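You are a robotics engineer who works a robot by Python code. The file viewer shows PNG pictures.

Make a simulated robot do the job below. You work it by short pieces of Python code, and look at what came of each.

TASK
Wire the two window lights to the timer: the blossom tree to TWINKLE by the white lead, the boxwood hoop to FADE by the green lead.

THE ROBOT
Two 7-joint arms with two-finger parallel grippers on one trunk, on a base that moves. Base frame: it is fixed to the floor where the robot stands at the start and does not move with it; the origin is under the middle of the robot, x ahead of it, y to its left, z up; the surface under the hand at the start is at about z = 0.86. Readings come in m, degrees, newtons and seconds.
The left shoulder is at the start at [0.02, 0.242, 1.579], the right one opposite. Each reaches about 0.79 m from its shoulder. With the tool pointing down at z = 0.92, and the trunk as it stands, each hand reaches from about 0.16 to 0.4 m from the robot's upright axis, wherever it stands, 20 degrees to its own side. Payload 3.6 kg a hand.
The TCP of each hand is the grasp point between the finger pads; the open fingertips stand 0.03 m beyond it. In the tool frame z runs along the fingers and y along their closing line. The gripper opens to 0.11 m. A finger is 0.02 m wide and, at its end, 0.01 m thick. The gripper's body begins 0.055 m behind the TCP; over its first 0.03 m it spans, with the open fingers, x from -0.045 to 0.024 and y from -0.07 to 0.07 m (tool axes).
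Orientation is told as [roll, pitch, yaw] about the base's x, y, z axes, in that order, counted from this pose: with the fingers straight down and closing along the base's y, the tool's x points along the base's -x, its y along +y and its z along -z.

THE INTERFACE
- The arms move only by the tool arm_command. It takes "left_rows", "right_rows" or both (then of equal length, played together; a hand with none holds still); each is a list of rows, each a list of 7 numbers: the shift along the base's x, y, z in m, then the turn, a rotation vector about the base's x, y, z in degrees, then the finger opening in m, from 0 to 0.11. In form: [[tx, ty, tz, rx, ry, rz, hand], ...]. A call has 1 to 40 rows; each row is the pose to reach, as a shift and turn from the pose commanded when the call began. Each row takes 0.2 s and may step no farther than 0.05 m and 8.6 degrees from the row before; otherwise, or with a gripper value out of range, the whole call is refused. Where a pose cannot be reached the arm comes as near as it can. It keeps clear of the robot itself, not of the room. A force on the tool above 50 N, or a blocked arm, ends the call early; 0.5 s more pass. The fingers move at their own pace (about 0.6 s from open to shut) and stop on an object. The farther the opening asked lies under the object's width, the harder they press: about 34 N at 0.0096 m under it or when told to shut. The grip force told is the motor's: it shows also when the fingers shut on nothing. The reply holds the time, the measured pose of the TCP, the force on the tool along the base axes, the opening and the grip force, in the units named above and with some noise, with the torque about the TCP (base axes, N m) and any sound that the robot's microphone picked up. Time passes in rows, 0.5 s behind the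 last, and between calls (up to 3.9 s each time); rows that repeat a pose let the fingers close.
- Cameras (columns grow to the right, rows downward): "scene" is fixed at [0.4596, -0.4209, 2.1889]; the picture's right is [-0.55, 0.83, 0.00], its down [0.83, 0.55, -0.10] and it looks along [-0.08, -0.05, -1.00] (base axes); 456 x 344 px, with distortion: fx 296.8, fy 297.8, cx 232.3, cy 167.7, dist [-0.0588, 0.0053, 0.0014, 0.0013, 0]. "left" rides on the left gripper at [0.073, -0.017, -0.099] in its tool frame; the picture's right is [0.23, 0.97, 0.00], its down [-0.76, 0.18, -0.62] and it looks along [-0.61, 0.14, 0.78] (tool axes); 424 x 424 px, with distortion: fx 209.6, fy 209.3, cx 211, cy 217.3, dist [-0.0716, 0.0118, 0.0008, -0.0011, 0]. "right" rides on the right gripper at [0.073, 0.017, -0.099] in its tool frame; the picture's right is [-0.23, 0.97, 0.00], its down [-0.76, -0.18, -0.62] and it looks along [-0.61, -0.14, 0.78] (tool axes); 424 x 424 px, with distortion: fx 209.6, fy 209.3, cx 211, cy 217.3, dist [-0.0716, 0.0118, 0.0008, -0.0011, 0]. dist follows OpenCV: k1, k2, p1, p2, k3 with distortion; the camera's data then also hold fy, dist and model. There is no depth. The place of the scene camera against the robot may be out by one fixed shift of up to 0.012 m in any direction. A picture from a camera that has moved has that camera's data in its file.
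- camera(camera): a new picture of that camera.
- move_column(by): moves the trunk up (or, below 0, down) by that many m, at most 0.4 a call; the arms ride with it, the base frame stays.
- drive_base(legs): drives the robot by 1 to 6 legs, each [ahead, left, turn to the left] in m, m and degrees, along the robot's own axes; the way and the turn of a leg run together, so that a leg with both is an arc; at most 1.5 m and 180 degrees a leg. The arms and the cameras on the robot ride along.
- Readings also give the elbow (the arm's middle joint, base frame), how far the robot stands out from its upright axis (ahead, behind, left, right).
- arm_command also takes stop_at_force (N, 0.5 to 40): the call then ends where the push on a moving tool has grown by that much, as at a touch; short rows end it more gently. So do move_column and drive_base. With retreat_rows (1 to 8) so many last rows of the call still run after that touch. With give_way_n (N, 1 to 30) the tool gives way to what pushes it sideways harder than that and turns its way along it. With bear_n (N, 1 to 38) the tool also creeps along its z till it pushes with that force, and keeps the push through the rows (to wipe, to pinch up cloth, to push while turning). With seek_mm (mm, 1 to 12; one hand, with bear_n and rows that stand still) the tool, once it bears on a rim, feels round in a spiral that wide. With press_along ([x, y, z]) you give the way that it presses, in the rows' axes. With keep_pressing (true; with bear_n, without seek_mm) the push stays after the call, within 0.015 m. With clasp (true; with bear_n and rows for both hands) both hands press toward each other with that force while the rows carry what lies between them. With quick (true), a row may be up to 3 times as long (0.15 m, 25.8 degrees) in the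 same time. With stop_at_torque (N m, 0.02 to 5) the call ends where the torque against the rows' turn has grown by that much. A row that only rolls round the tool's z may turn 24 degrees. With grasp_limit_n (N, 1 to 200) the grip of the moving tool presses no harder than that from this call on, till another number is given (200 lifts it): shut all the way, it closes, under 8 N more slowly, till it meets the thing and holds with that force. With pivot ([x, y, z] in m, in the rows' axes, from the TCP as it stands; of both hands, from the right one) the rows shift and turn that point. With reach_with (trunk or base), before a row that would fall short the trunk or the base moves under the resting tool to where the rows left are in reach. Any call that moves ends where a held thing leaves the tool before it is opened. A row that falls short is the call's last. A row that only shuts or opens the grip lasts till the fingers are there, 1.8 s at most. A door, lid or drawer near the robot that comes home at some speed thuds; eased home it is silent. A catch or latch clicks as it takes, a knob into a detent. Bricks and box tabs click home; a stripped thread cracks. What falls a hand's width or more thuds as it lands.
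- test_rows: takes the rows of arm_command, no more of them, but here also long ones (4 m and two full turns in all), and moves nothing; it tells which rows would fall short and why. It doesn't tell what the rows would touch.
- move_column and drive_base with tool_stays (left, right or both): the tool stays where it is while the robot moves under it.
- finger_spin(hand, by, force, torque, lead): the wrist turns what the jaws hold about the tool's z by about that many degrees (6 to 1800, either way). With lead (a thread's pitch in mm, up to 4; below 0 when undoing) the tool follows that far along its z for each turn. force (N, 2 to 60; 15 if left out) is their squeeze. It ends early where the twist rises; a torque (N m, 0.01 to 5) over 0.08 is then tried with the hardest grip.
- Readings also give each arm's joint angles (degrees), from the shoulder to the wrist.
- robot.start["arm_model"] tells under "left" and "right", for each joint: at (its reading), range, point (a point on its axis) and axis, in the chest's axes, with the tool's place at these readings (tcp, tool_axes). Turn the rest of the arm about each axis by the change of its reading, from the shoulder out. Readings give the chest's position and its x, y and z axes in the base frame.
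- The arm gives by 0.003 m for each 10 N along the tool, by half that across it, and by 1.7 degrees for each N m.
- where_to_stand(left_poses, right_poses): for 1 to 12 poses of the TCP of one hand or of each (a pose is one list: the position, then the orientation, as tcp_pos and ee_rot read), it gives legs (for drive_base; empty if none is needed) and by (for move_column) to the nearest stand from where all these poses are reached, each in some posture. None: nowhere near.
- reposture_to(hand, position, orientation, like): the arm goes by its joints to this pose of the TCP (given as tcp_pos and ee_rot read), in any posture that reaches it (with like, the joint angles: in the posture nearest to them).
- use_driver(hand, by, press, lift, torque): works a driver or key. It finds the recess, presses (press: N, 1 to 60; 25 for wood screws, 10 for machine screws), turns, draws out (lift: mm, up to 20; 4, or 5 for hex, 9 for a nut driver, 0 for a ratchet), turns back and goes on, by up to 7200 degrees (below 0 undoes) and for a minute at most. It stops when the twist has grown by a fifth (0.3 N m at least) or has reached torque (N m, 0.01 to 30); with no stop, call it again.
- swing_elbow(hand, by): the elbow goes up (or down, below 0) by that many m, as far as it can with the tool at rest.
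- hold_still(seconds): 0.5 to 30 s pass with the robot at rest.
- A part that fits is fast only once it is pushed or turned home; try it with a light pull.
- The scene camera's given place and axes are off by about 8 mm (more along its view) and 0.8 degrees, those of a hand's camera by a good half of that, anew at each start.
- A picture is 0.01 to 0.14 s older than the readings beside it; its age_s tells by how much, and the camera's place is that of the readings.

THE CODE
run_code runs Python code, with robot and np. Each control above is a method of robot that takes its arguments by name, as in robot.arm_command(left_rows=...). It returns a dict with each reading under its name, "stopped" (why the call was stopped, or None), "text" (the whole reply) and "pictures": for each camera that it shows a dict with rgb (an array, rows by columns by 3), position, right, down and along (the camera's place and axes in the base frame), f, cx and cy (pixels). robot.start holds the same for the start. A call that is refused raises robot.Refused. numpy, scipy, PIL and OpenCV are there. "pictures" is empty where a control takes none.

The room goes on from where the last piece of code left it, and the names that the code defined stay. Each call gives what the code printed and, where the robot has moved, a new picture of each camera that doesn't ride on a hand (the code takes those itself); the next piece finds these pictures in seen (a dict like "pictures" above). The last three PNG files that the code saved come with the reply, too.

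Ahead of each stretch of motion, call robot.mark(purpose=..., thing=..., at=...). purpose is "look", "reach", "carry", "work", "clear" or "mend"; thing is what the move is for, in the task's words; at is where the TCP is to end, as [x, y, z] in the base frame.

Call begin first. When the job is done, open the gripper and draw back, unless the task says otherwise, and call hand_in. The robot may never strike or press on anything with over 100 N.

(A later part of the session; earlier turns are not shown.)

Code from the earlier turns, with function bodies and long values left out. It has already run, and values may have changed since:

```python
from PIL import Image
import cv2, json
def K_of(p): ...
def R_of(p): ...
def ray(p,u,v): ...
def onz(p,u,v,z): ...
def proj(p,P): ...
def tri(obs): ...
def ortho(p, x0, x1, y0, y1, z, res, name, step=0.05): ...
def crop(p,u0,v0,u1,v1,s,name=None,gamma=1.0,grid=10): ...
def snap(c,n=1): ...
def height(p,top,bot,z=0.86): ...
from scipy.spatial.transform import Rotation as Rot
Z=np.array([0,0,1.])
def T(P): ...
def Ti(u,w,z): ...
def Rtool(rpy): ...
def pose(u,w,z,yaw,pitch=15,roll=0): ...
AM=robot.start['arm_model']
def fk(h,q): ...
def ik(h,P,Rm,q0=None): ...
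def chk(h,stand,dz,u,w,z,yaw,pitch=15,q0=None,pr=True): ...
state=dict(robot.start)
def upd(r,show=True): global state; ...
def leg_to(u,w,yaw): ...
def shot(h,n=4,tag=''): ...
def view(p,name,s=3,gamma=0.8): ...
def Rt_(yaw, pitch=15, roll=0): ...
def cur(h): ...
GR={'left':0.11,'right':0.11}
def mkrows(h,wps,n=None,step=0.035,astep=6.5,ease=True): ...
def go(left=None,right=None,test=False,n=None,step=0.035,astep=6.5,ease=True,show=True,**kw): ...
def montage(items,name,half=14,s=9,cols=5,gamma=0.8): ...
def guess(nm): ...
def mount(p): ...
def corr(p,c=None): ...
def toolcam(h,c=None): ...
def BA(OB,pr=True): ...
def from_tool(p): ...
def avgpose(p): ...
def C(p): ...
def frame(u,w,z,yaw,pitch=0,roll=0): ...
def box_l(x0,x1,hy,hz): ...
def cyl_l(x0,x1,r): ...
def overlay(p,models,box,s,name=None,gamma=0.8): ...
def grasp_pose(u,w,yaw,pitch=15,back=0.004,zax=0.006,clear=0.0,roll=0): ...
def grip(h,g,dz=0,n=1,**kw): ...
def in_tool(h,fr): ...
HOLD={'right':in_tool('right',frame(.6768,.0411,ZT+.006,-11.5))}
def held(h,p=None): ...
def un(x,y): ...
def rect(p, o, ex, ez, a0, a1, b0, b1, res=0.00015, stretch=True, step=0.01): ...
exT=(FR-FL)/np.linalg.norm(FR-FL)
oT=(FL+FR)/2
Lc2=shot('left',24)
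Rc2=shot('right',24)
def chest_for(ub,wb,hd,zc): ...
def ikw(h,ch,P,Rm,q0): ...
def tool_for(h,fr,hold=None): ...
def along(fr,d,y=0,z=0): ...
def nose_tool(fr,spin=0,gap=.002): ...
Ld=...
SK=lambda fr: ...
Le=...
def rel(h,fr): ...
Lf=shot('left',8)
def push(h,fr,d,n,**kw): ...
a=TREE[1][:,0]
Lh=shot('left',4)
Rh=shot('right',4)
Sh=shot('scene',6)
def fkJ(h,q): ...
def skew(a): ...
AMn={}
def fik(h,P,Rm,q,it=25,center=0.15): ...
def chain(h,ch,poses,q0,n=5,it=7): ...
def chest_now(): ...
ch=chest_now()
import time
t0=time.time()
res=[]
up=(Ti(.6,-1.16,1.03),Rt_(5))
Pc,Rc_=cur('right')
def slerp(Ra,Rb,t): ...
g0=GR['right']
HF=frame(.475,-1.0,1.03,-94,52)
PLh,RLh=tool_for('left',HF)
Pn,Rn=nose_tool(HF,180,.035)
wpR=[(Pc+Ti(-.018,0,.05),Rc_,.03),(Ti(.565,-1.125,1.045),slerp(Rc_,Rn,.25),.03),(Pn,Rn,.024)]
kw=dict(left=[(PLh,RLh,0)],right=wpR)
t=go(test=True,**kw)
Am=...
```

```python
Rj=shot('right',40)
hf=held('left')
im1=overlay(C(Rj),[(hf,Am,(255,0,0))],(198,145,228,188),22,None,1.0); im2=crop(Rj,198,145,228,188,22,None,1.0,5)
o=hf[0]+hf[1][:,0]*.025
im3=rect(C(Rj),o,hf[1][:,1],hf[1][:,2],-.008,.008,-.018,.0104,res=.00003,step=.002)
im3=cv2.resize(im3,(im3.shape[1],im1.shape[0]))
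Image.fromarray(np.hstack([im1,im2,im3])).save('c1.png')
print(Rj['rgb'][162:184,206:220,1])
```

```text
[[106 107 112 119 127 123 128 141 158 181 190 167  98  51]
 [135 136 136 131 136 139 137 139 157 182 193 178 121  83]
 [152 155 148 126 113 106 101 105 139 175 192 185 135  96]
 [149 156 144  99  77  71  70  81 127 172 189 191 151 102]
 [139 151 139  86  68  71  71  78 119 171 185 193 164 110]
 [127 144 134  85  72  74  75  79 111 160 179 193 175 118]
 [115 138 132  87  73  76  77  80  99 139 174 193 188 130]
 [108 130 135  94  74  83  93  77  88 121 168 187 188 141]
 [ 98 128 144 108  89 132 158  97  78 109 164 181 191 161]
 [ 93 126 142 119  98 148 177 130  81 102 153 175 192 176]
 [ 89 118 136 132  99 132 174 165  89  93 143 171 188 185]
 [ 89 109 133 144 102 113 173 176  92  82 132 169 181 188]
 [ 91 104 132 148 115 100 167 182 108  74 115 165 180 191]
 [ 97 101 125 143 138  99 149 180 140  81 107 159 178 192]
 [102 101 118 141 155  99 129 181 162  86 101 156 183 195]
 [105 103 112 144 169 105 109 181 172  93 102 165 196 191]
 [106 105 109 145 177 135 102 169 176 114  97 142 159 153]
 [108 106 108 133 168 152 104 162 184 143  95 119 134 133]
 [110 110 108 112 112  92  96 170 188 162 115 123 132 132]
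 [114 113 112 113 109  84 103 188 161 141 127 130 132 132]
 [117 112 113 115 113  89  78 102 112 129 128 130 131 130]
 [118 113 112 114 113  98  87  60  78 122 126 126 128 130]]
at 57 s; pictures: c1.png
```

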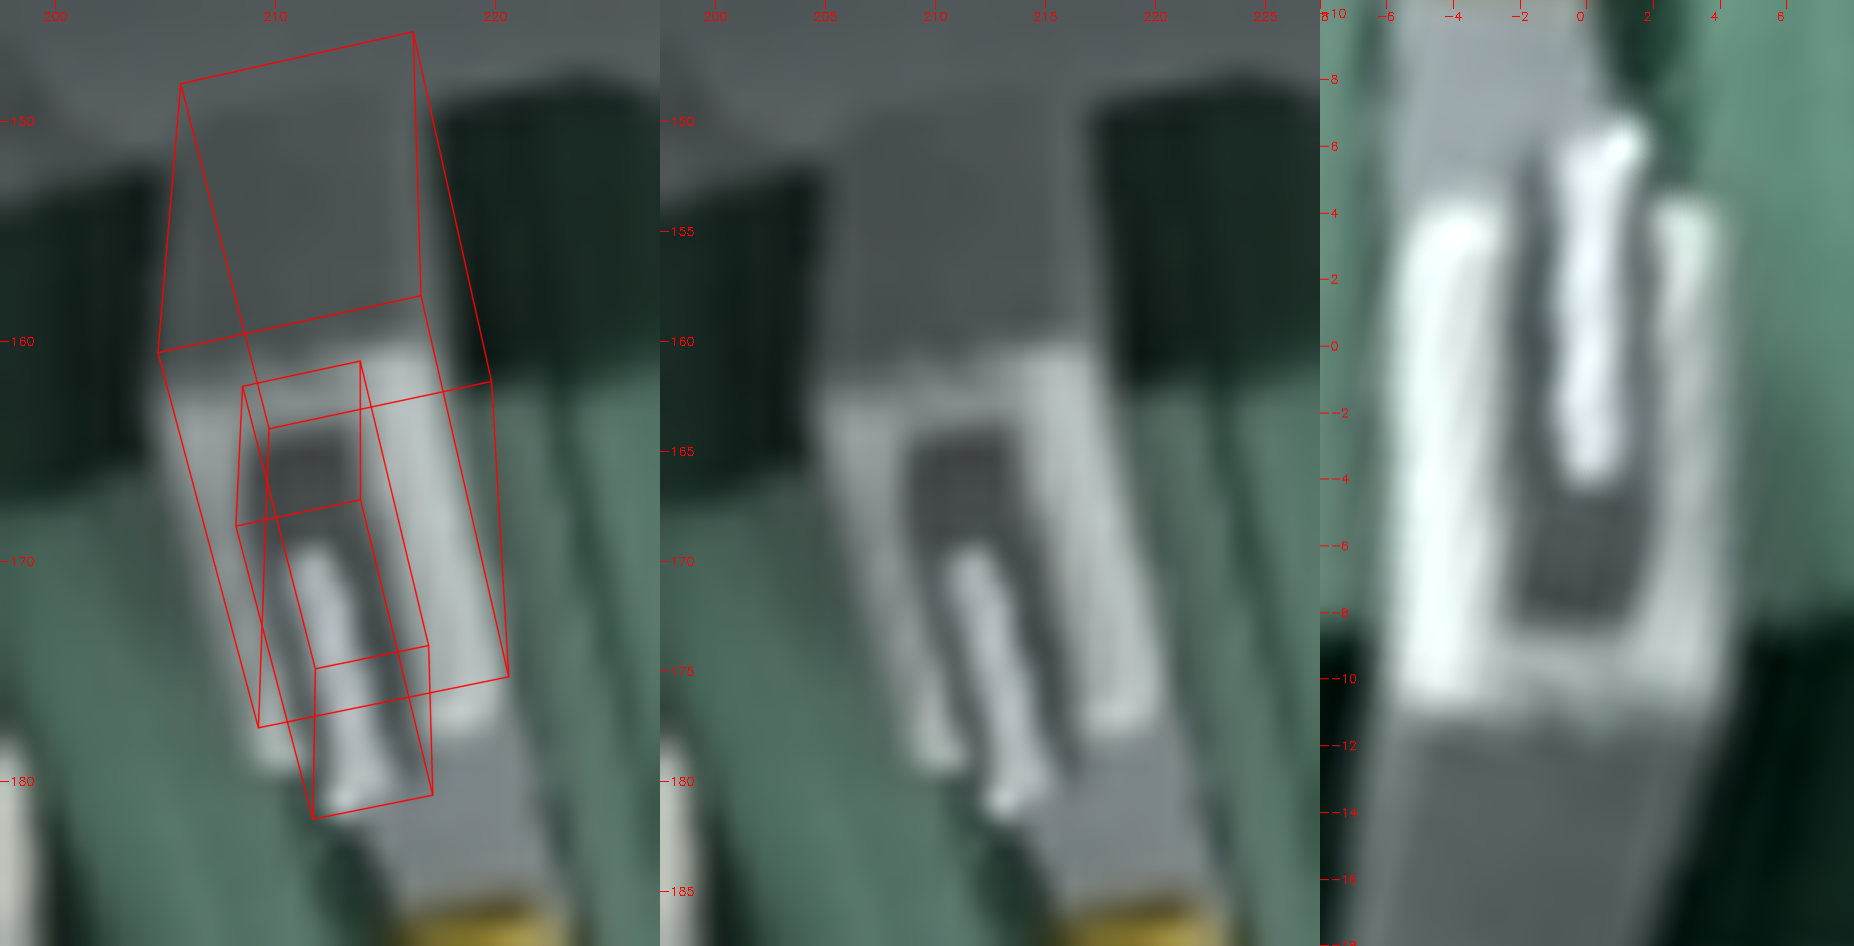

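```python
def on_plane(p,uv,fr,ax,val):
    o=fr[1].T@(p['position']-fr[0]); d=fr[1].T@ray(p,*uv); return o+d*(val-o[ax])/d[ax]
cj=C(Rj)
print('tip',on_plane(cj,(212.6,175.2),hf,0,.026).round(4))
print('body front',[on_plane(cj,uv,hf,0,.014).round(4) for uv in [(204.5,162.3),(217,160),(220.3,177.2),(208.7,179.7)]])
Pn,Rn=nose_tool(along(hf,0,0,.001),180,.002)
kw=dict(right=[(Pn,Rn,.018)]); t=go(test=True,**kw)
if 'every row' in t:
    go(step=.012,**kw)
    Lk=shot('left',8);Rk=shot('right',12)
    Image.fromarray(np.hstack([overlay(C(Rk),[(held('left'),Am,(255,0,0))],(175,145,255,225),10),overlay(C(Lk),[(held('left'),Am,(255,0,0))],(170,155,250,235),10)])).save('c1.png')
```

```text
tip [0.026  0.0002 0.0005]
body front [array([ 0.014 ,  0.0055, -0.0065]), array([ 0.014 , -0.0049, -0.0062]), array([ 0.014 , -0.0044,  0.0098]), array([0.014 , 0.0059, 0.0099])]
3 rows: every row is in reach
t 58.5 stopped: None
  left T [ 0.4785 -0.9727  1.0379] rot [-0.5, -66.9, np.float64(-93.3)] F [0.2 0.9 0.1] M [-0.01, 0.01, 0.02] grip 0.0095 34.1 q [ 26  20 -30 100 111 -85 -35] elb [ 0.25 -0.65  1.05]
  right T [ 0.4749 -1.0266  1.0677] rot [0.3, -37.8, np.float64(86.5)] F [ 0.6 -0.4 -0.3] M [-0.01, 0.02, 0.0] grip 0.0176 0.0 q [ 26  -3 -15 113 160 152  71] elb [ 0.25 -1.2   1.03]
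  base [ 0.0734 -0.9891] -0.3 chest [ 0.091  -0.9875  1.3132] ax [0.0573, -0.0131, 0.9983] out [0.479, 0.322, 0.407, 0.298] travel [-0.426, 0.337]
  extra {"right joints allow a turn about the tool's z of": [110.0, -240.0]}
at 59 s; pictures: scene, c1.png
```

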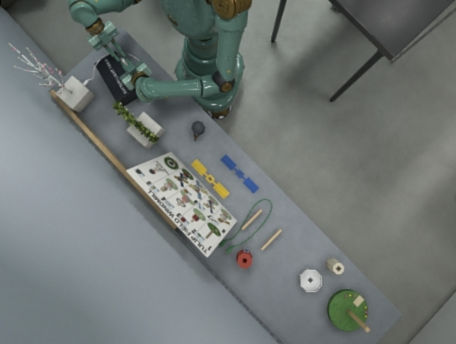

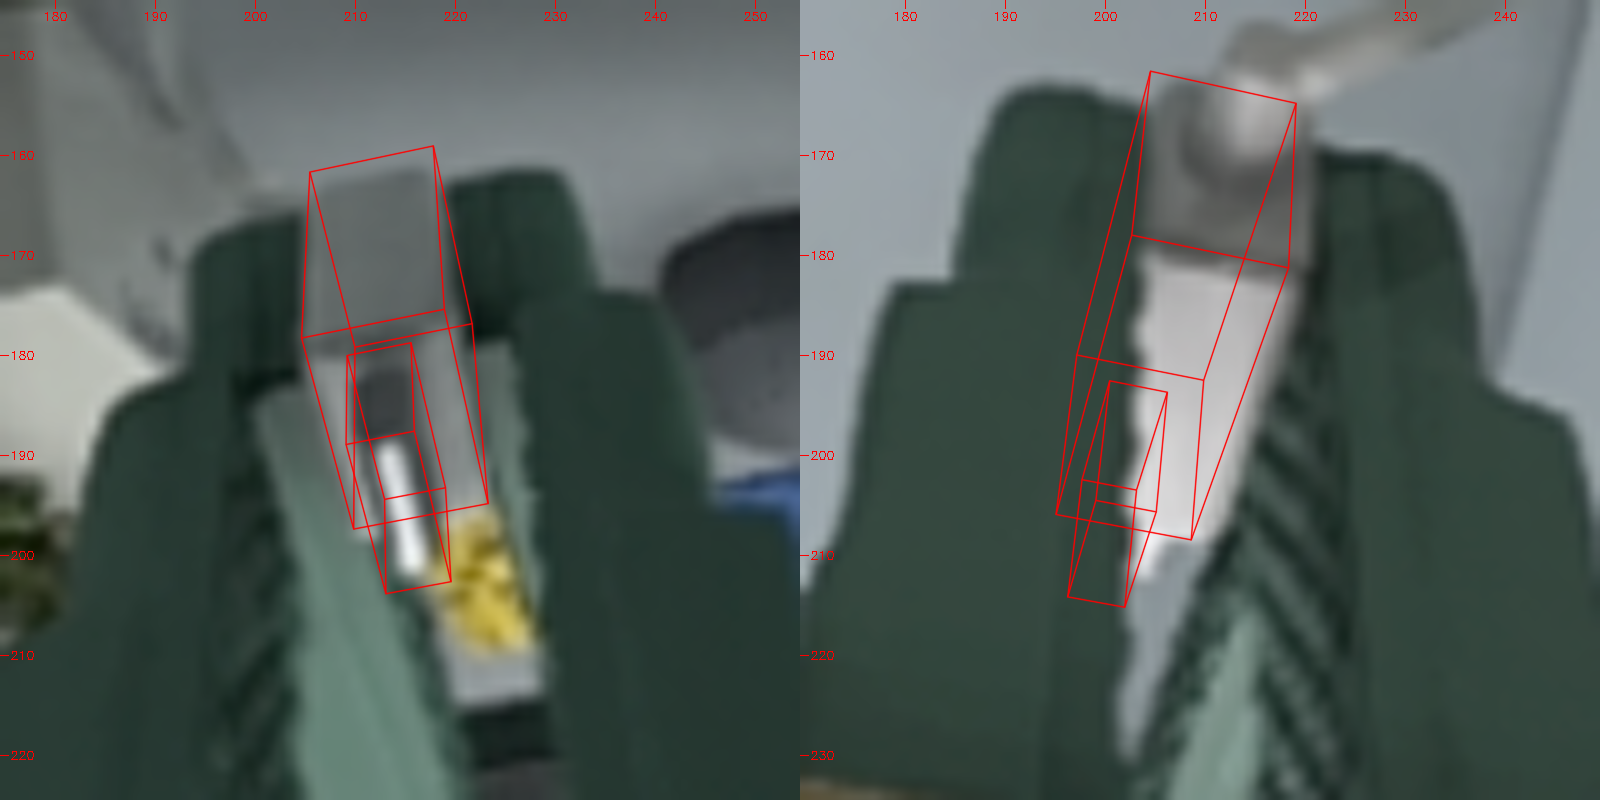

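```python
robot.mark(purpose='work',thing='white lead, flat plug: quarter turn in the grip',at=list(map(float,Pn)))
r=grip('right',0,0,3)
Rl=shot('right',8)
overlay(C(Rl),[(held('left'),Am,(255,0,0))],(175,145,255,225),10,'c1.png')
```

```text
t 59.5 stopped: None
  left T [ 0.4781 -0.9731  1.0377] rot [-0.2, -67.0, np.float64(-93.6)] F [-1.3 -1.5 -0.9] M [0.02, -0.01, -0.04] grip 0.0095 33.5 q [ 26  20 -30 100 111 -85 -35] elb [ 0.25 -0.65  1.04]
  right T [ 0.4749 -1.027   1.0677] rot [0.2, -38.1, np.float64(86.4)] F [ 1.8  1.5 -0.7] M [0.07, -0.05, -0.07] grip 0.0034 33.6 q [ 25  -3 -14 113 160 152  70] elb [ 0.25 -1.2   1.03]
  base [ 0.0734 -0.9891] -0.3 chest [ 0.091  -0.9874  1.3132] ax [0.0573, -0.0131, 0.9983] out [0.479, 0.322, 0.407, 0.298] travel [-0.426, 0.337]
  extra {'left_mean force': [-1.42, 0.08, -0.47], 'right_mean force': [1.23, -0.08, 0.13], "right joints allow a turn about the tool's z of": [110.0, -240.0]}
at 60 s; pictures: scene, c1.png
```

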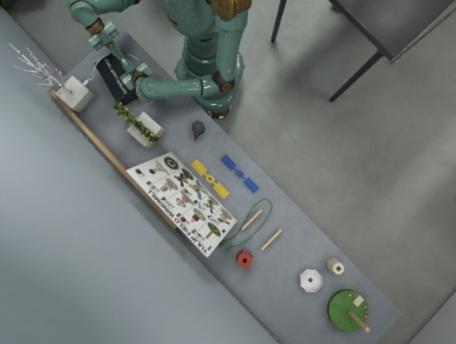

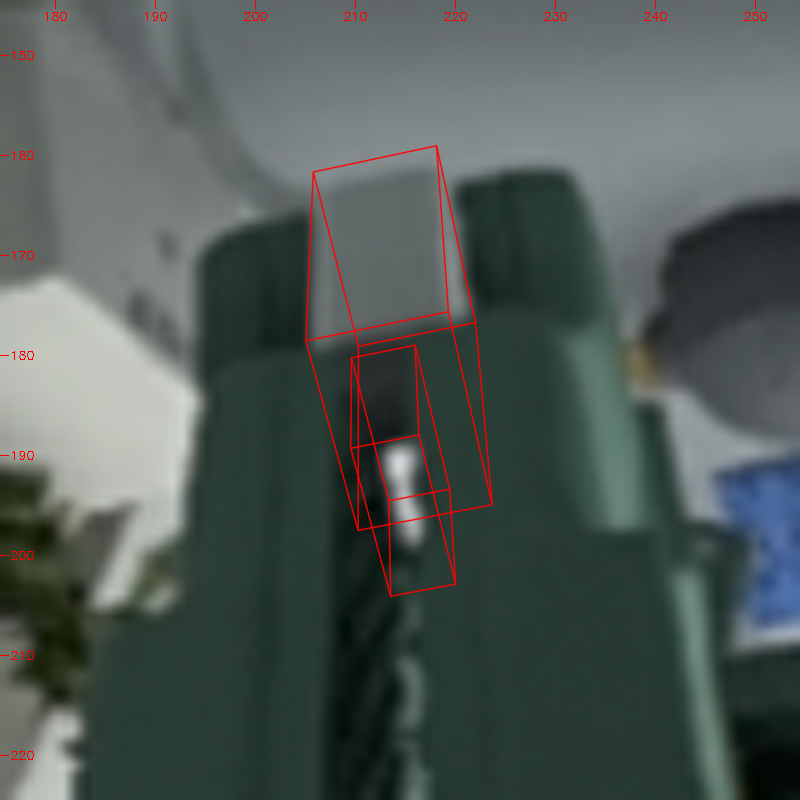

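```python
hf=along(held('left'),0,0,.001)
HOLD['right']=in_tool('right',hf); print(HOLD['right'])
HOLD['right'][0][1]=0
def roll(fr,d): return fr[0],fr[1]@Rot.from_euler('x',d,degrees=True).as_matrix()
tgt=roll(along(held('left'),0,0,.003),-90)
Pq,Rq=tool_for('right',tgt)
kw=dict(right=[(Pq,Rq,0)]); t=go(test=True,astep=7,**kw)
if 'every row' in t:
    grip('left',.032,0,2)
    go(astep=7,**kw)
    Lm=shot('left',8);Rm_=shot('right',8)
    Image.fromarray(np.hstack([overlay(C(Rm_),[(held('right'),Am,(255,0,0))],(165,135,265,235),8),overlay(C(Lm),[(held('right'),Am,(255,0,0))],(160,140,260,240),8)])).save('c1.png')
    print(in_tool('left',held('right')))
```

```text
(array([0.00040277, 0.00032671, 0.04598461]), array([[-0.00349301,  0.0050559 , -0.99998112],
       [ 0.00462997, -0.99997642, -0.00507205],
       [-0.99998318, -0.0046476 ,  0.00346952]]))
17 rows: every row is in reach
t 60.3 stopped: None
  left T [ 0.4791 -0.9724  1.0371] rot [-0.3, -67.0, np.float64(-93.6)] F [-0.   1.1 -0.2] M [-0.02, -0.01, -0.01] grip 0.0317 0.0 q [ 26  20 -30 100 111 -85 -35] elb [ 0.25 -0.66  1.04]
  right T [ 0.4748 -1.0269  1.0679] rot [0.3, -38.1, np.float64(86.5)] F [ 0.3 -0.6  0.2] M [0.02, 0.04, -0.01] grip 0.0034 33.7 q [ 25  -3 -14 113 160 152  70] elb [ 0.25 -1.21  1.03]
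  base [ 0.0734 -0.9891] -0.3 chest [ 0.091  -0.9874  1.3132] ax [0.0573, -0.013, 0.9983] out [0.479, 0.322, 0.407, 0.298] travel [-0.426, 0.337]
  extra {'left_mean force': [-1.1, -0.23, -0.01], 'right_mean force': [0.66, 0.01, 0.08], "left joints allow a turn about the tool's z of": [140.0, -260.0]}
t 64.1 stopped: None
  left T [ 0.4783 -0.972   1.0383] rot [-0.3, -67.0, np.float64(-93.6)] F [ 0.7 -0.2 -1.2] M [-0.01, -0.04, 0.0] grip 0.0317 0.0 q [ 26  20 -30 100 111 -85 -35] elb [ 0.25 -0.66  1.05]
  right T [ 0.4742 -1.0263  1.0688] rot [37.8, -0.1, np.float64(-4.0)] F [ 0.3  0.2 -0.4] M [0.01, 0.04, 0.01] grip 0.0034 33.4 q [ 24  -9 -10 114 141 165 143] elb [ 0.24 -1.18  1.03]
  base [ 0.0734 -0.9891] -0.3 chest [ 0.0909 -0.9875  1.3132] ax [0.0572, -0.0131, 0.9983] out [0.479, 0.322, 0.407, 0.303] travel [-0.426, 0.337]
  extra {"right joints allow a turn about the tool's z of": [20.0, -330.0]}
(array([-0.0048972 , -0.0007372 ,  0.02647643]), array([[-9.67994285e-01,  2.50972041e-01,  3.15733179e-04],
       [-8.30246848e-04, -4.46027426e-03,  9.99989708e-01],
       [ 2.50970866e-01,  9.67984060e-01,  4.52588874e-03]]))
at 64 s; pictures: scene, c1.png
```

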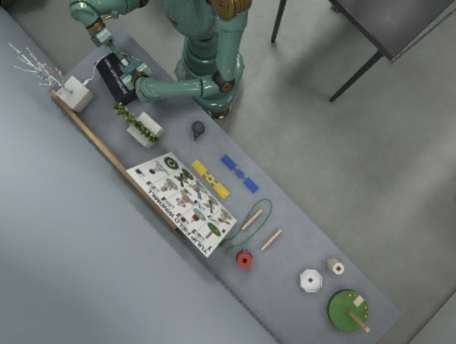

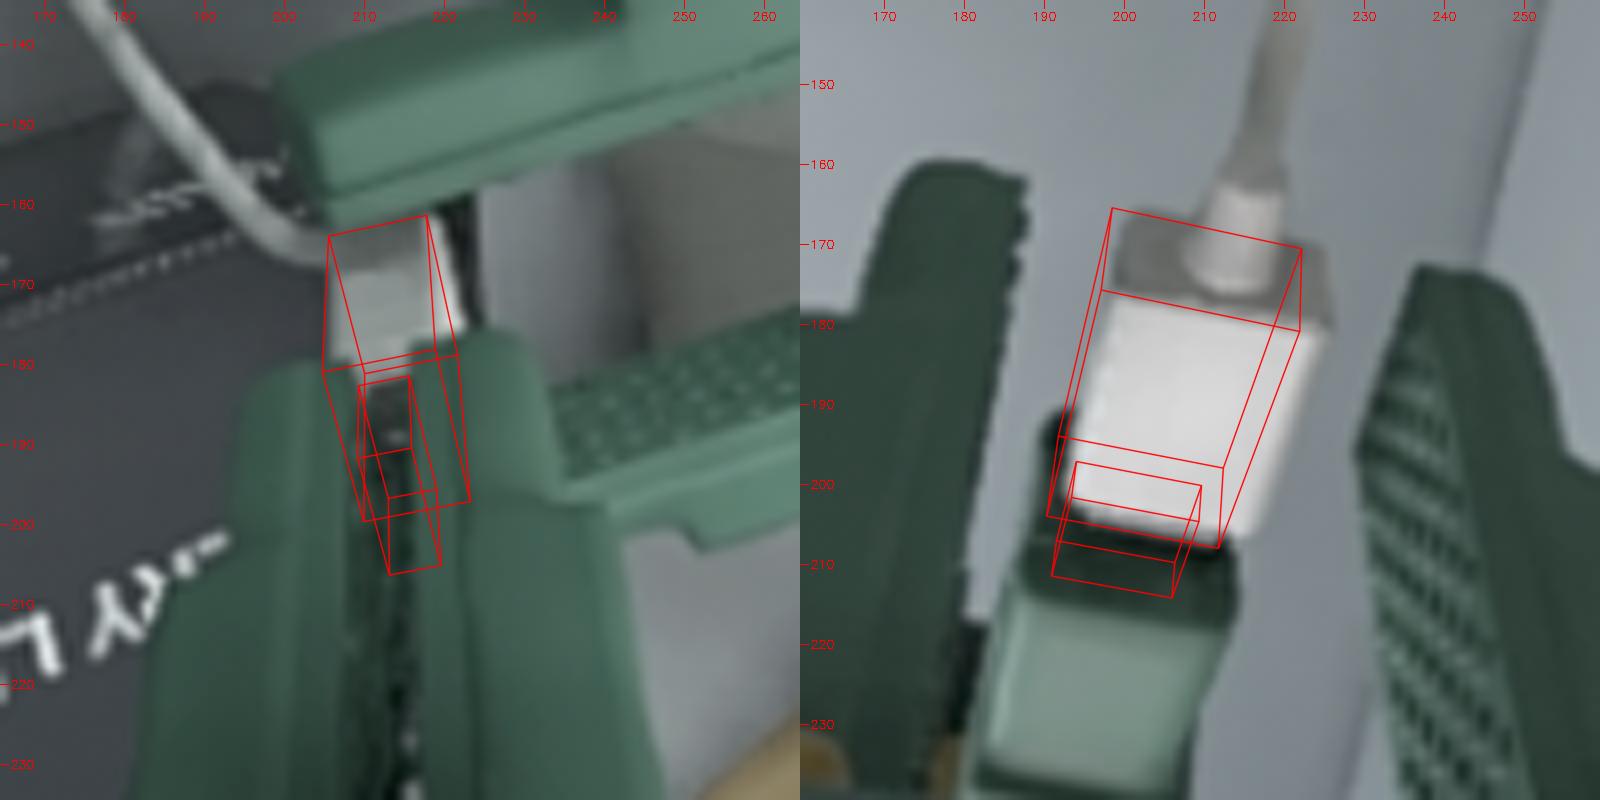

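```python
r=grip('left',0,0,3)
if .013<state['left_grip_width']<.018:
    Rp=in_tool('left',roll(held('right'),90))
    HOLD['left']=(np.array([Rp[0][0],0,Rp[0][2]]),Rp[1])
    grip('right',.02,0,2)
    Pc,Rc_=cur('right')
    robot.mark(purpose='clear',thing='white lead, flat plug',at=list(map(float,Pc-.04*Rc_[:,2])))
    go(right=[(Pc-.04*Rc_[:,2],Rc_,.03)],step=.02)
    Ln=shot('left',8);Rn_=shot('right',12)
    Af=box_l(-.014,.014,.008,.005)+box_l(.014,.024,.006,.00225)
    Image.fromarray(np.hstack([overlay(C(Rn_),[(held('left'),Af,(255,0,0))],(180,130,250,200),12),overlay(C(Ln),[(held('left'),Af,(255,0,0))],(175,155,245,225),12)])).save('c1.png')
    Image.fromarray(np.hstack([crop(Rn_,180,130,250,200,12,None,.8),crop(Ln,175,155,245,225,12,None,.8)])).save('c2.png')
```

```text
t 65.1 stopped: None
  left T [ 0.4783 -0.9728  1.0376] rot [-0.7, -67.1, np.float64(-93.0)] F [ 1.1 -0.2  0. ] M [0.05, 0.1, 0.09] grip 0.0168 33.9 q [ 26  20 -30 100 111 -85 -35] elb [ 0.25 -0.65  1.04]
  right T [ 0.4743 -1.0263  1.069 ] rot [37.8, -0.2, np.float64(-4.0)] F [-1.8  0.4 -0.6] M [0.0, -0.08, -0.04] grip 0.0034 34.0 q [ 24  -9 -10 114 141 165 143] elb [ 0.24 -1.18  1.03]
  base [ 0.0734 -0.9891] -0.3 chest [ 0.091  -0.9874  1.3132] ax [0.0573, -0.013, 0.9983] out [0.479, 0.322, 0.407, 0.303] travel [-0.426, 0.337]
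  extra {'left_mean force': [0.32, -0.15, 0.24], 'right_mean force': [-0.48, -0.22, 0.1], "left joints allow a turn about the tool's z of": [140.0, -260.0]}
t 65.9 stopped: None
  left T [ 0.4782 -0.9729  1.0375] rot [-0.4, -66.9, np.float64(-93.5)] F [ 0.2  0.7 -0.5] M [0.02, 0.01, 0.02] grip 0.0168 34.0 q [ 26  20 -30 100 111 -85 -35] elb [ 0.25 -0.65  1.04]
  right T [ 0.475  -1.0265  1.0685] rot [37.8, -0.2, np.float64(-4.0)] F [ 0.   0.  -0.3] M [0.01, 0.02, 0.02] grip 0.0205 0.0 q [ 24  -9 -10 114 141 165 143] elb [ 0.25 -1.18  1.03]
  base [ 0.0734 -0.9891] -0.3 chest [ 0.091  -0.9874  1.3132] ax [0.0573, -0.013, 0.9983] out [0.479, 0.322, 0.407, 0.303] travel [-0.426, 0.337]
  extra {'left_mean force': [0.33, -0.13, -0.11], 'right_mean force': [-0.08, -0.18, -0.09], "right joints allow a turn about the tool's z of": [20.0, -330.0]}
t 67.4 stopped: None
  left T [ 0.4782 -0.973   1.0375] rot [-0.5, -67.0, np.float64(-93.5)] F [-0.5 -0.4  0.2] M [-0.01, -0.02, -0.01] grip 0.0168 34.0 q [ 26  20 -30 100 111 -85 -35] elb [ 0.25 -0.65  1.04]
  right T [ 0.4723 -1.052   1.0988] rot [37.9, 0.0, np.float64(-3.7)] F [ 0.1 -0.5 -0.4] M [0.0, 0.0, 0.01] grip 0.0297 0.1 q [ 29   0 -12 117 154 165 154] elb [ 0.27 -1.23  1.04]
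  base [ 0.0734 -0.9891] -0.3 chest [ 0.0911 -0.9875  1.3132] ax [0.0573, -0.0132, 0.9983] out [0.479, 0.322, 0.407, 0.296] travel [-0.426, 0.337]
  extra {"right joints allow a turn about the tool's z of": [10.0, -330.0]}
at 67 s; pictures: scene, c1.png, c2.png
```

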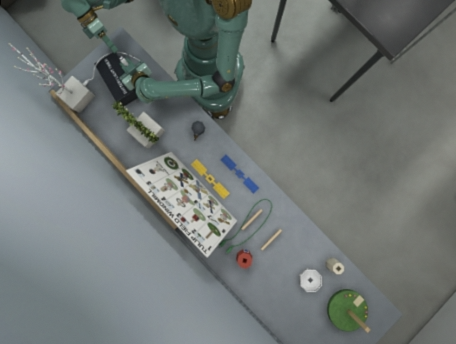

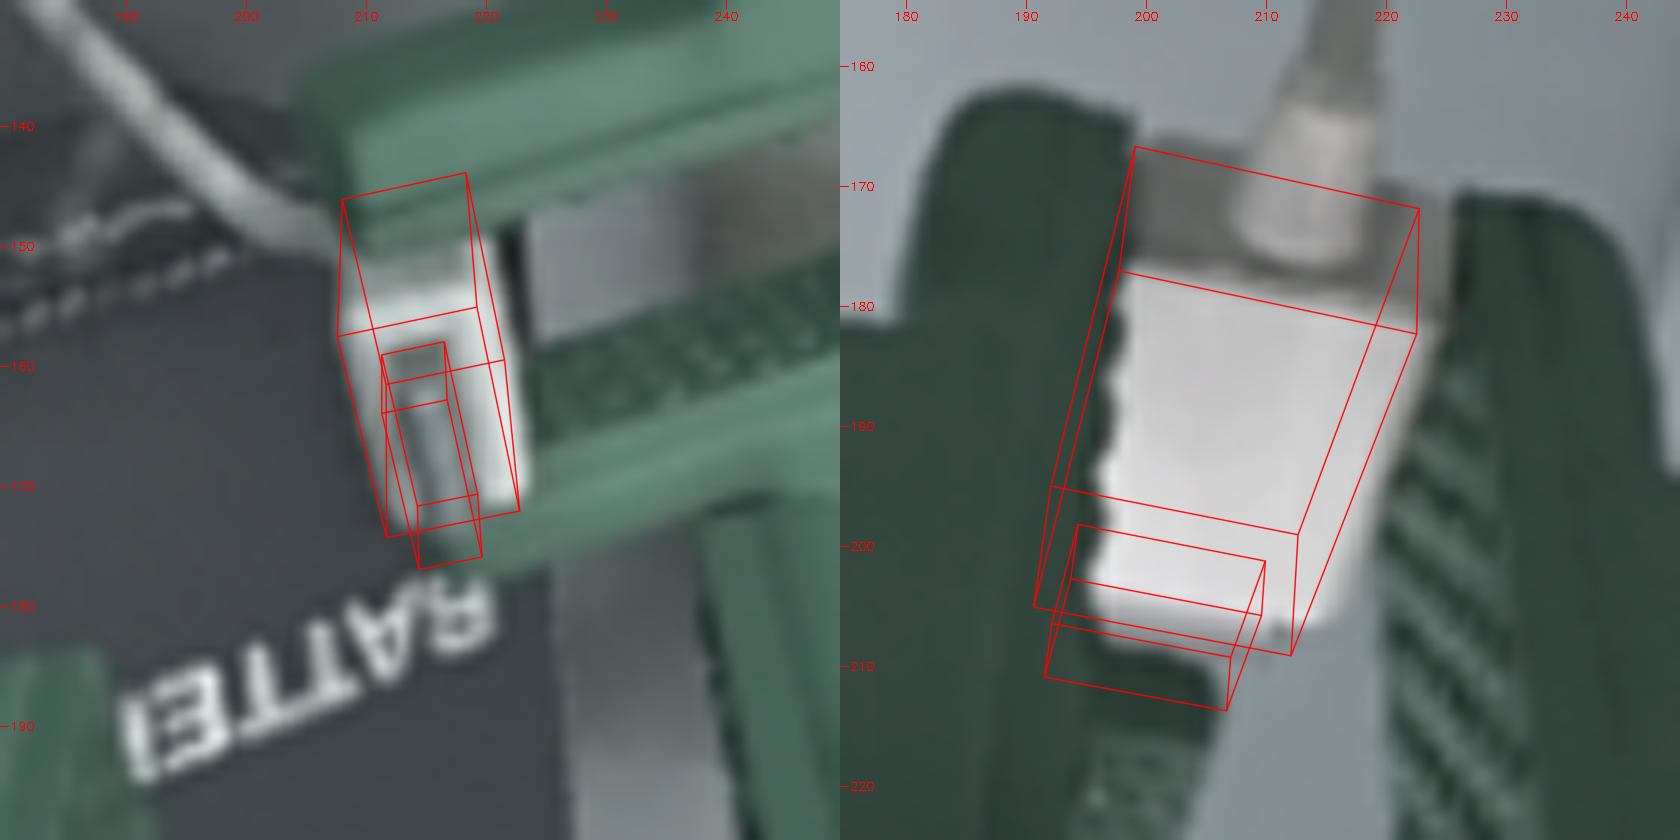

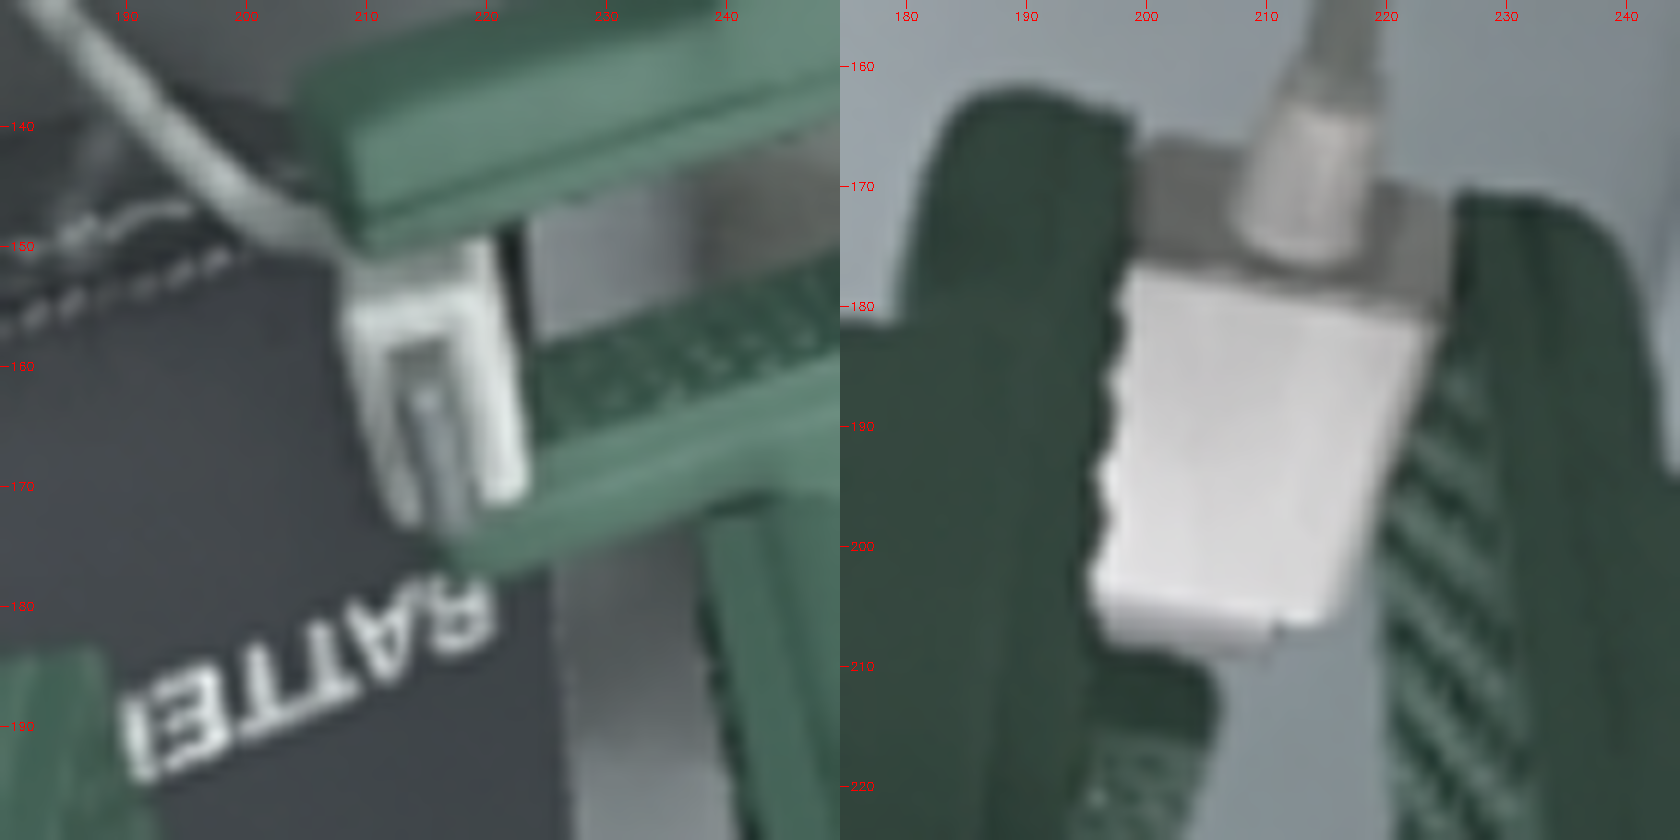

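```python
HOLD['left']=(HOLD['left'][0]+HOLD['left'][1]@np.array([-.0016,0,.0004]),HOLD['left'][1])
Af=box_l(-.0135,.0135,.00875,.005)+box_l(.0135,.023,.006,.00225)
TW=frame(.491,-1.0206,.894,-12.1)
Pl,Rl_=cur('left'); Pa,Ra_=tool_for('left',along(TW,-.05,0,.035)); Pr,Rr=cur('right')
print(T(Pa),HOLD['left'])
kw=dict(left=[(Ti(.445,-.985,1.02),slerp(Rl_,Ra_,.6),0),(Pa,Ra_,0)],right=[(Ti(.48,-1.14,1.09),Rr,.03),(Ti(.48,-1.19,1.03),Rr,.03)])
t=go(test=True,**kw)
SL=lambda fr:(fr,box_l(0,.0001,.0072,.0035),(0,255,0))
if 'every row' in t:
    robot.mark(purpose='carry',thing='white lead, flat plug to TWINKLE',at=list(map(float,tool_for('left',along(TW,-.0135))[0])))
    go(**kw)
    Lo=shot('left',16);Ro=shot('right',8)
    overlay(C(Lo),[(held('left'),Af,(255,0,0)),SL(TW)],(0,0,424,300),3,'c1.png',.6);overlay(C(Ro),[(held('left'),Af,(255,0,0)),SL(TW)],(0,0,424,300),3,'c2.png',.6)
    Image.fromarray(rect(C(Lo),oT,exT,Z,-.11,.11,-.005,.085,stretch=85)).save('c3.png')
```

```text
[ 0.4323 -1.0082  0.9518] (array([-3.89768512e-03,  1.28935056e-05,  2.45570331e-02]), array([[-0.96752594, -0.00534947, -0.25271513],
       [-0.00682134,  0.99996449,  0.00494842],
       [ 0.25267969,  0.00651158, -0.96752807]]))
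19 rows: right hand would fall short: row 9, 10, 11, 12, 13, 14, 15 (row 9: joint 5, 6 at its end (1 is at the shoulder); short by 0.01 m and 0.0 degrees; another posture of the arm reaches the last pose; with reach_with the robot looks for a place from which the rows are in reach)
at 67 s; pictures: scene
```

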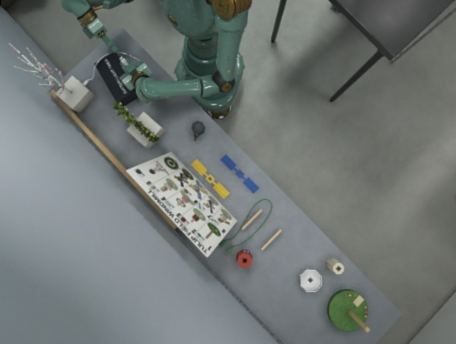

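```python
kw['right']=[(Ti(.50,-1.13,1.09),slerp(Rr,Rt_(20,22,12),.6),.03),(Ti(.50,-1.19,1.03),Rt_(20,22,12),.03)]
t=go(test=True,**kw)
if 'every row' in t:
    robot.mark(purpose='carry',thing='white lead, flat plug to TWINKLE',at=list(map(float,tool_for('left',along(TW,-.0135))[0])))
    go(**kw)
    Lo=shot('left',16);Ro=shot('right',8)
    overlay(C(Lo),[(held('left'),Af,(255,0,0)),SL(TW)],(0,0,424,300),3,'c1.png',.6);overlay(C(Ro),[(held('left'),Af,(255,0,0)),SL(TW)],(0,0,424,300),3,'c2.png',.6)
    Image.fromarray(rect(C(Lo),oT,exT,Z,-.11,.11,-.005,.085,stretch=85)).save('c3.png')
```

```text
19 rows: every row is in reach
t 71.8 stopped: None
  left T [ 0.4319 -1.0082  0.9511] rot [0.7, -14.6, np.float64(-12.1)] F [-0.1  0.3 -0.2] M [-0.03, 0.02, 0.0] grip 0.0167 33.9 q [  22   -3  -50  105   55 -138   92] elb [ 0.23 -0.79  1.02]
  right T [ 0.5    -1.1879  1.0324] rot [13.0, -21.7, np.float64(15.0)] F [ 0.2  0.  -0.4] M [0.0, 0.03, -0.01] grip 0.0297 0.2 q [ 19  12  -5 120 155 145 127] elb [ 0.22 -1.29  1.03]
  base [ 0.0734 -0.9891] -0.3 chest [ 0.0909 -0.9878  1.3132] ax [0.0571, -0.0134, 0.9983] out [0.459, 0.322, 0.304, 0.364] travel [-0.426, 0.337]
  extra {"left joints allow a turn about the tool's z of": [290.0, -20.0], "right joints allow a turn about the tool's z of": [70.0, -300.0]}
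at 72 s; pictures: scene, c1.png, c2.png, c3.png
```

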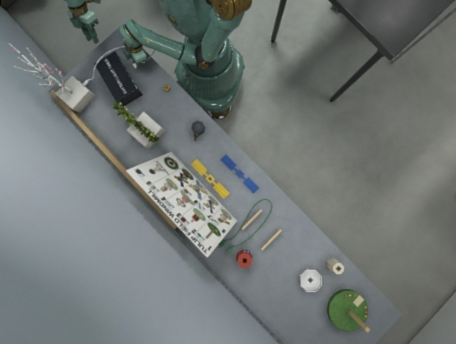

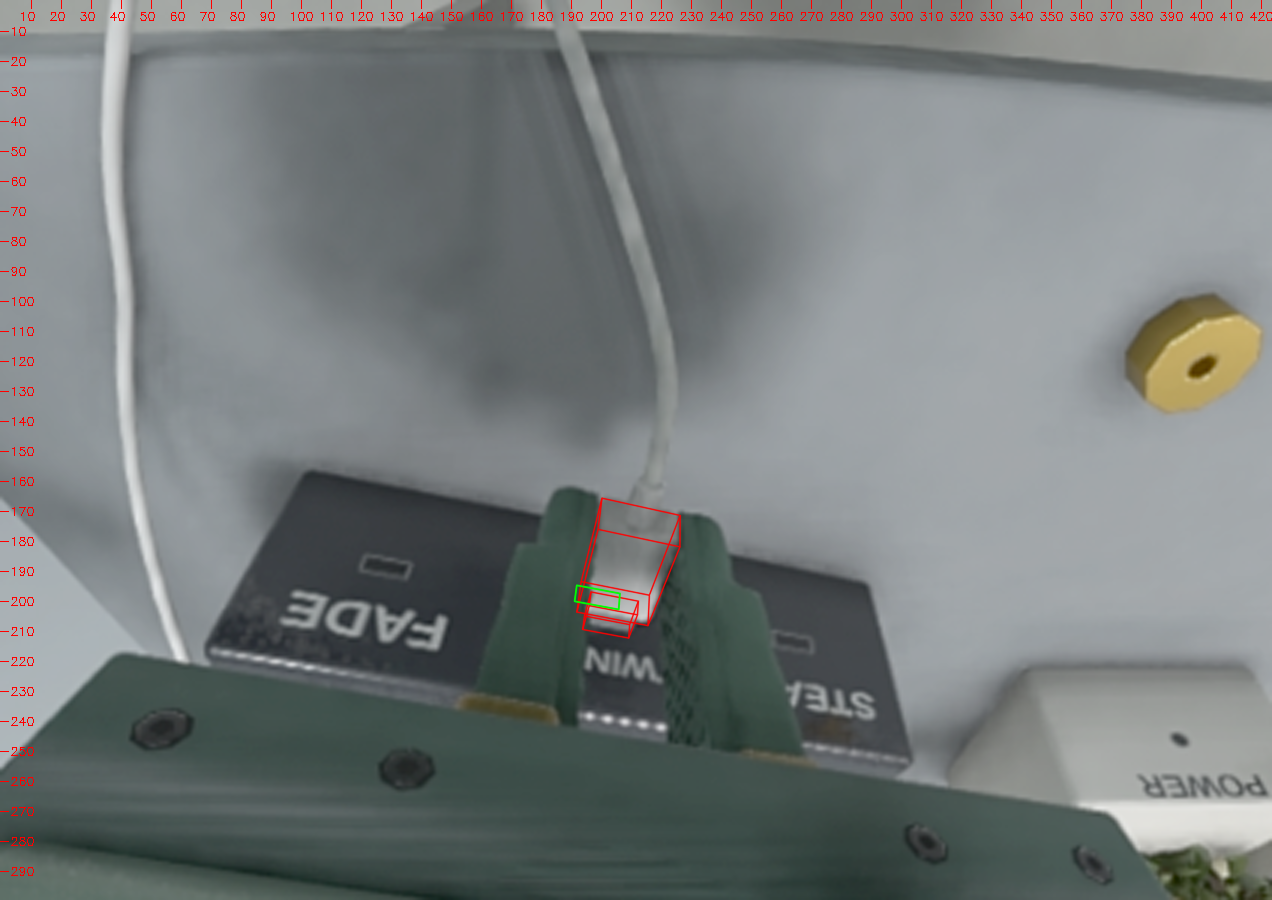

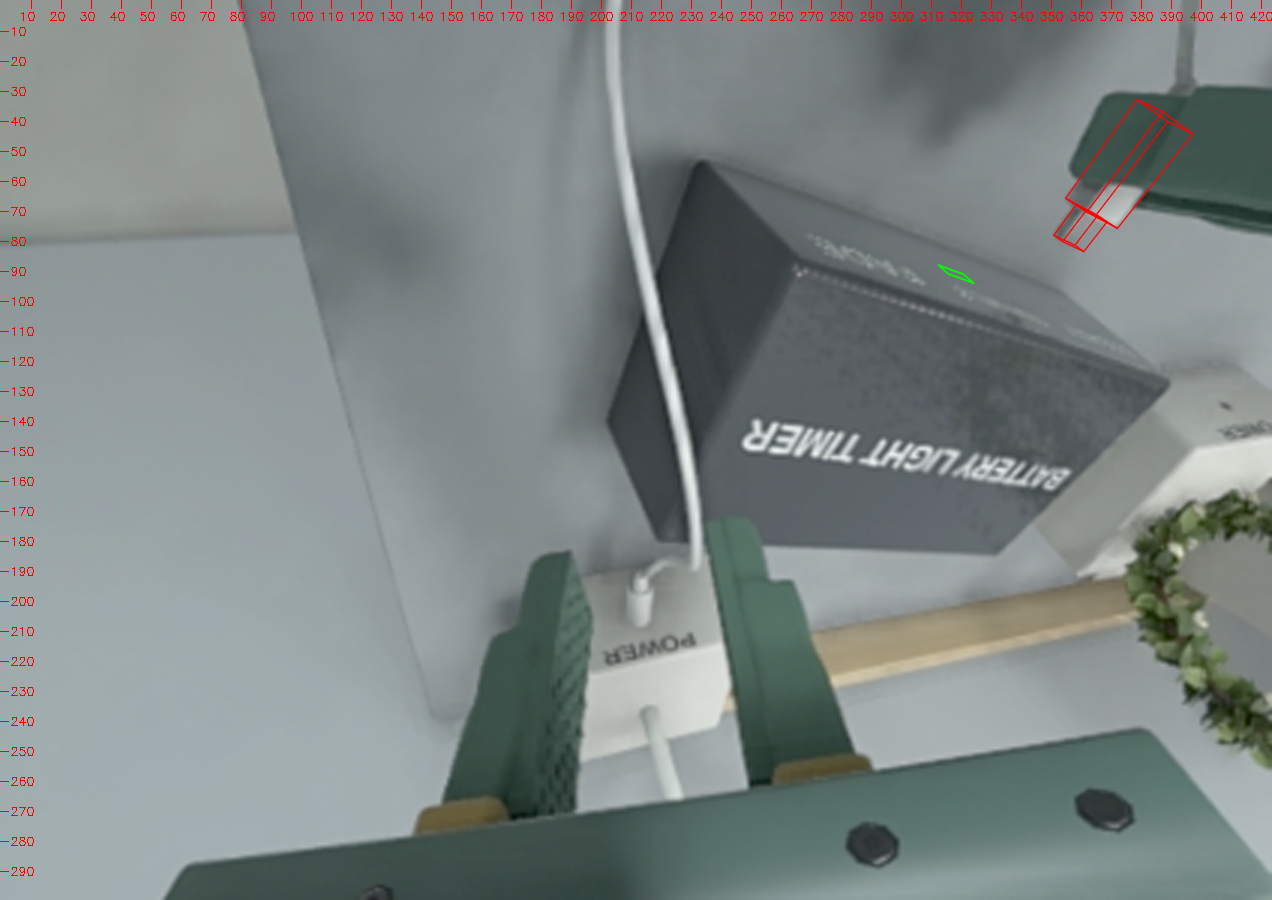

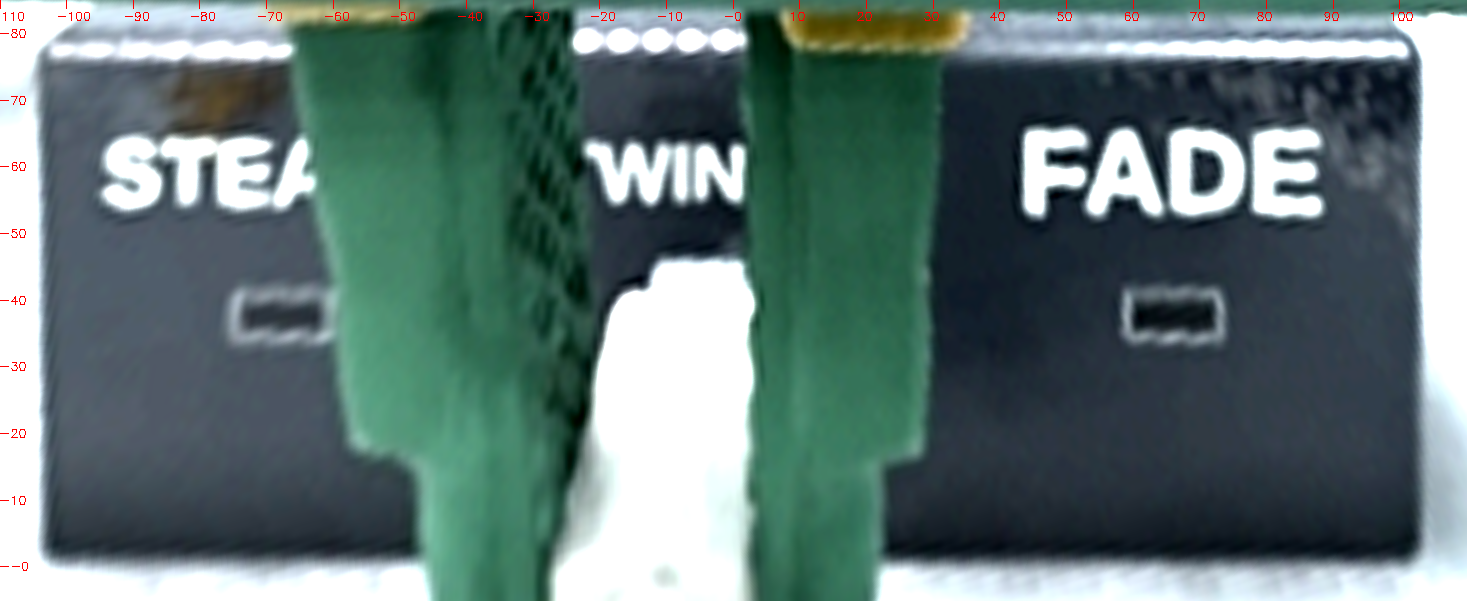

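```python
def slotfit(p,guess_a,guess_b,o=oT,ex=exT,pr=True):
    # match the slot's bright rim in the rectified face
    res=.0002; a0,a1,b0,b1=guess_a-.016,guess_a+.016,guess_b-.014,guess_b+.014
    a=np.arange(a0,a1,res); b=np.arange(b1,b0,-res); Bm_,Am_=np.meshgrid(b,a,indexing='ij')
    uv=proj(p,(o+Am_[...,None]*ex+Bm_[...,None]*Z).reshape(-1,3)).reshape(len(b),len(a),2).astype(np.float32)
    g=cv2.remap(p['rgb'].astype(np.float32).mean(2),uv[...,0],uv[...,1],cv2.INTER_CUBIC)
    t=np.zeros((61,101),np.float32); cv2.rectangle(t,(50-35,30-17),(50+35,30+17),1,4); t[30-9:30+10,50-28:50+29]=-.4; t=cv2.GaussianBlur(t,(0,0),3)
    m=cv2.matchTemplate(g,t,cv2.TM_CCOEFF_NORMED); i,j=np.unravel_index(m.argmax(),m.shape)
    A_,B_=a[j+50],b[i+30]
    return tuple(proj(p,o+A_*ex+B_*Z)[0]),round(A_*1000,1),round(B_*1000,1),round(float(m.max()),2)
VS=dict(Lc=C(Lc2),Rc=C(Rc2),Ld=C(Ld),Le=C(Le),Lf=C(Lf),Lh=C(Lh),Lo=C(Lo))
for nm,ga in (('ST',-.068),('TW',0),('FA',.066)):
    ob=[]
    for k,p in VS.items():
        f=slotfit(p,ga,.035); print(nm,k,f[1:])
        if f[3]>.55: ob.append((p,*f[0]))
    if len(ob)>1:
        X,res=tri(ob); print('  ->',T(X),(TW[1].T@(X-TW[0])*1000).round(1),[r.tolist() for r in res])
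```

```text
ST Lc (np.float64(-63.6), np.float64(33.4), 0.25)
ST Rc (np.float64(-62.2), np.float64(27.2), 0.09)
ST Ld (np.float64(-66.8), np.float64(36.2), 0.84)
ST Le (np.float64(-66.0), np.float64(33.8), 0.86)
ST Lf (np.float64(-66.0), np.float64(34.0), 0.86)
ST Lh (np.float64(-66.0), np.float64(33.6), 0.84)
ST Lo (np.float64(-67.6), np.float64(37.8), 0.86)
  -> [ 0.5028 -0.9551  0.8997] [-2.2 66.5  5.7] [[-0.4, -0.9], [0.1, 0.3], [0.1, 0.2], [0.1, 0.4], [0.1, -0.0]]
TW Lc (np.float64(-1.0), np.float64(33.0), 0.74)
TW Rc (np.float64(-6.0), np.float64(32.0), 0.08)
TW Ld (np.float64(0.4), np.float64(36.0), 0.8)
TW Le (np.float64(1.8), np.float64(33.6), 0.81)
TW Lf (np.float64(1.8), np.float64(33.8), 0.82)
TW Lh (np.float64(1.8), np.float64(33.2), 0.81)
TW Lo (np.float64(-5.2), np.float64(41.6), 0.13)
  -> [ 0.4885 -1.0192  0.9002] [-2.7  0.8  6.2] [[-0.1, 0.4], [-0.5, -1.1], [0.2, 0.2], [0.3, 0.1], [0.0, 0.3]]
FA Lc (np.float64(66.8), np.float64(32.8), 0.84)
FA Rc (np.float64(60.8), np.float64(31.4), 0.62)
FA Ld (np.float64(67.6), np.float64(35.4), 0.77)
FA Le (np.float64(69.6), np.float64(33.2), 0.75)
FA Lf (np.float64(69.4), np.float64(33.6), 0.76)
FA Lh (np.float64(69.8), np.float64(32.8), 0.64)
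FA Lo (np.float64(66.0), np.float64(37.8), 0.94)
  -> [ 0.4748 -1.0837  0.8996] [ -2.6 -65.1   5.6] [[-0.2, 0.4], [0.1, 0.1], [-0.7, -1.1], [0.2, 0.3], [0.2, 0.1], [0.2, 0.4], [0.2, -0.3]]
at 72 s; pictures: none, as the robot has not moved
```

```python
TW=frame(.4887,-1.0194,.8997,-12.3); FADE=along(TW,0,-.066); STEADY=along(TW,0,.066)
kw=dict(left=[(*tool_for('left',along(TW,-.04,0,.006)),0),(*tool_for('left',along(TW,-.031)),0)])
t=go(test=True,**kw)
if 'every row' in t:
    go(step=.01,**kw); rel('left',TW)
    Lp=shot('left',16);Rp_=shot('right',16)
    M=[(held('left'),Af,(255,0,0)),SL(TW),SL(FADE),SL(STEADY)]
    overlay(C(Lp),M,(100,165,300,255),7,'c1.png',.6)
    uv=proj(C(Rp_),TW[0])[0].astype(int); bx=(uv[0]-30,uv[1]-45,uv[0]+40,uv[1]+25)
    Image.fromarray(np.hstack([overlay(C(Rp_),M,bx,11,None,.6),crop(Rp_,*bx,11,None,.6)])).save('c2.png')
    crop(Lp,175,190,235,240,18,'c3.png',.5,5)
```

```text
3 rows: every row is in reach
t 73.4 stopped: None
  left T [ 0.45   -1.0115  0.9218] rot [-0.1, -14.5, np.float64(-11.9)] F [ 0.2 -0.4 -1. ] M [0.05, 0.0, -0.04] grip 0.0167 33.9 q [  25   -1  -52   98   51 -126   86] elb [ 0.24 -0.77  1.03]
  right T [ 0.5    -1.1876  1.0325] rot [13.0, -21.7, np.float64(15.0)] F [0.4 0.8 0.4] M [0.0, 0.01, 0.0] grip 0.0297 0.1 q [ 19  12  -5 120 155 145 127] elb [ 0.22 -1.29  1.03]
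  base [ 0.0734 -0.9891] -0.3 chest [ 0.0909 -0.9875  1.3132] ax [0.0572, -0.0131, 0.9983] out [0.46, 0.322, 0.307, 0.364] travel [-0.426, 0.337]
  extra {"left joints allow a turn about the tool's z of": [280.0, -30.0]}
   plug centre in socket frame mm [-29.6  -0.5  -0.7] rpy [-0.4  0.1 -0. ] F [ 0.3 -0.3 -1. ]
at 73 s; pictures: scene, c1.png, c2.png, c3.png
```

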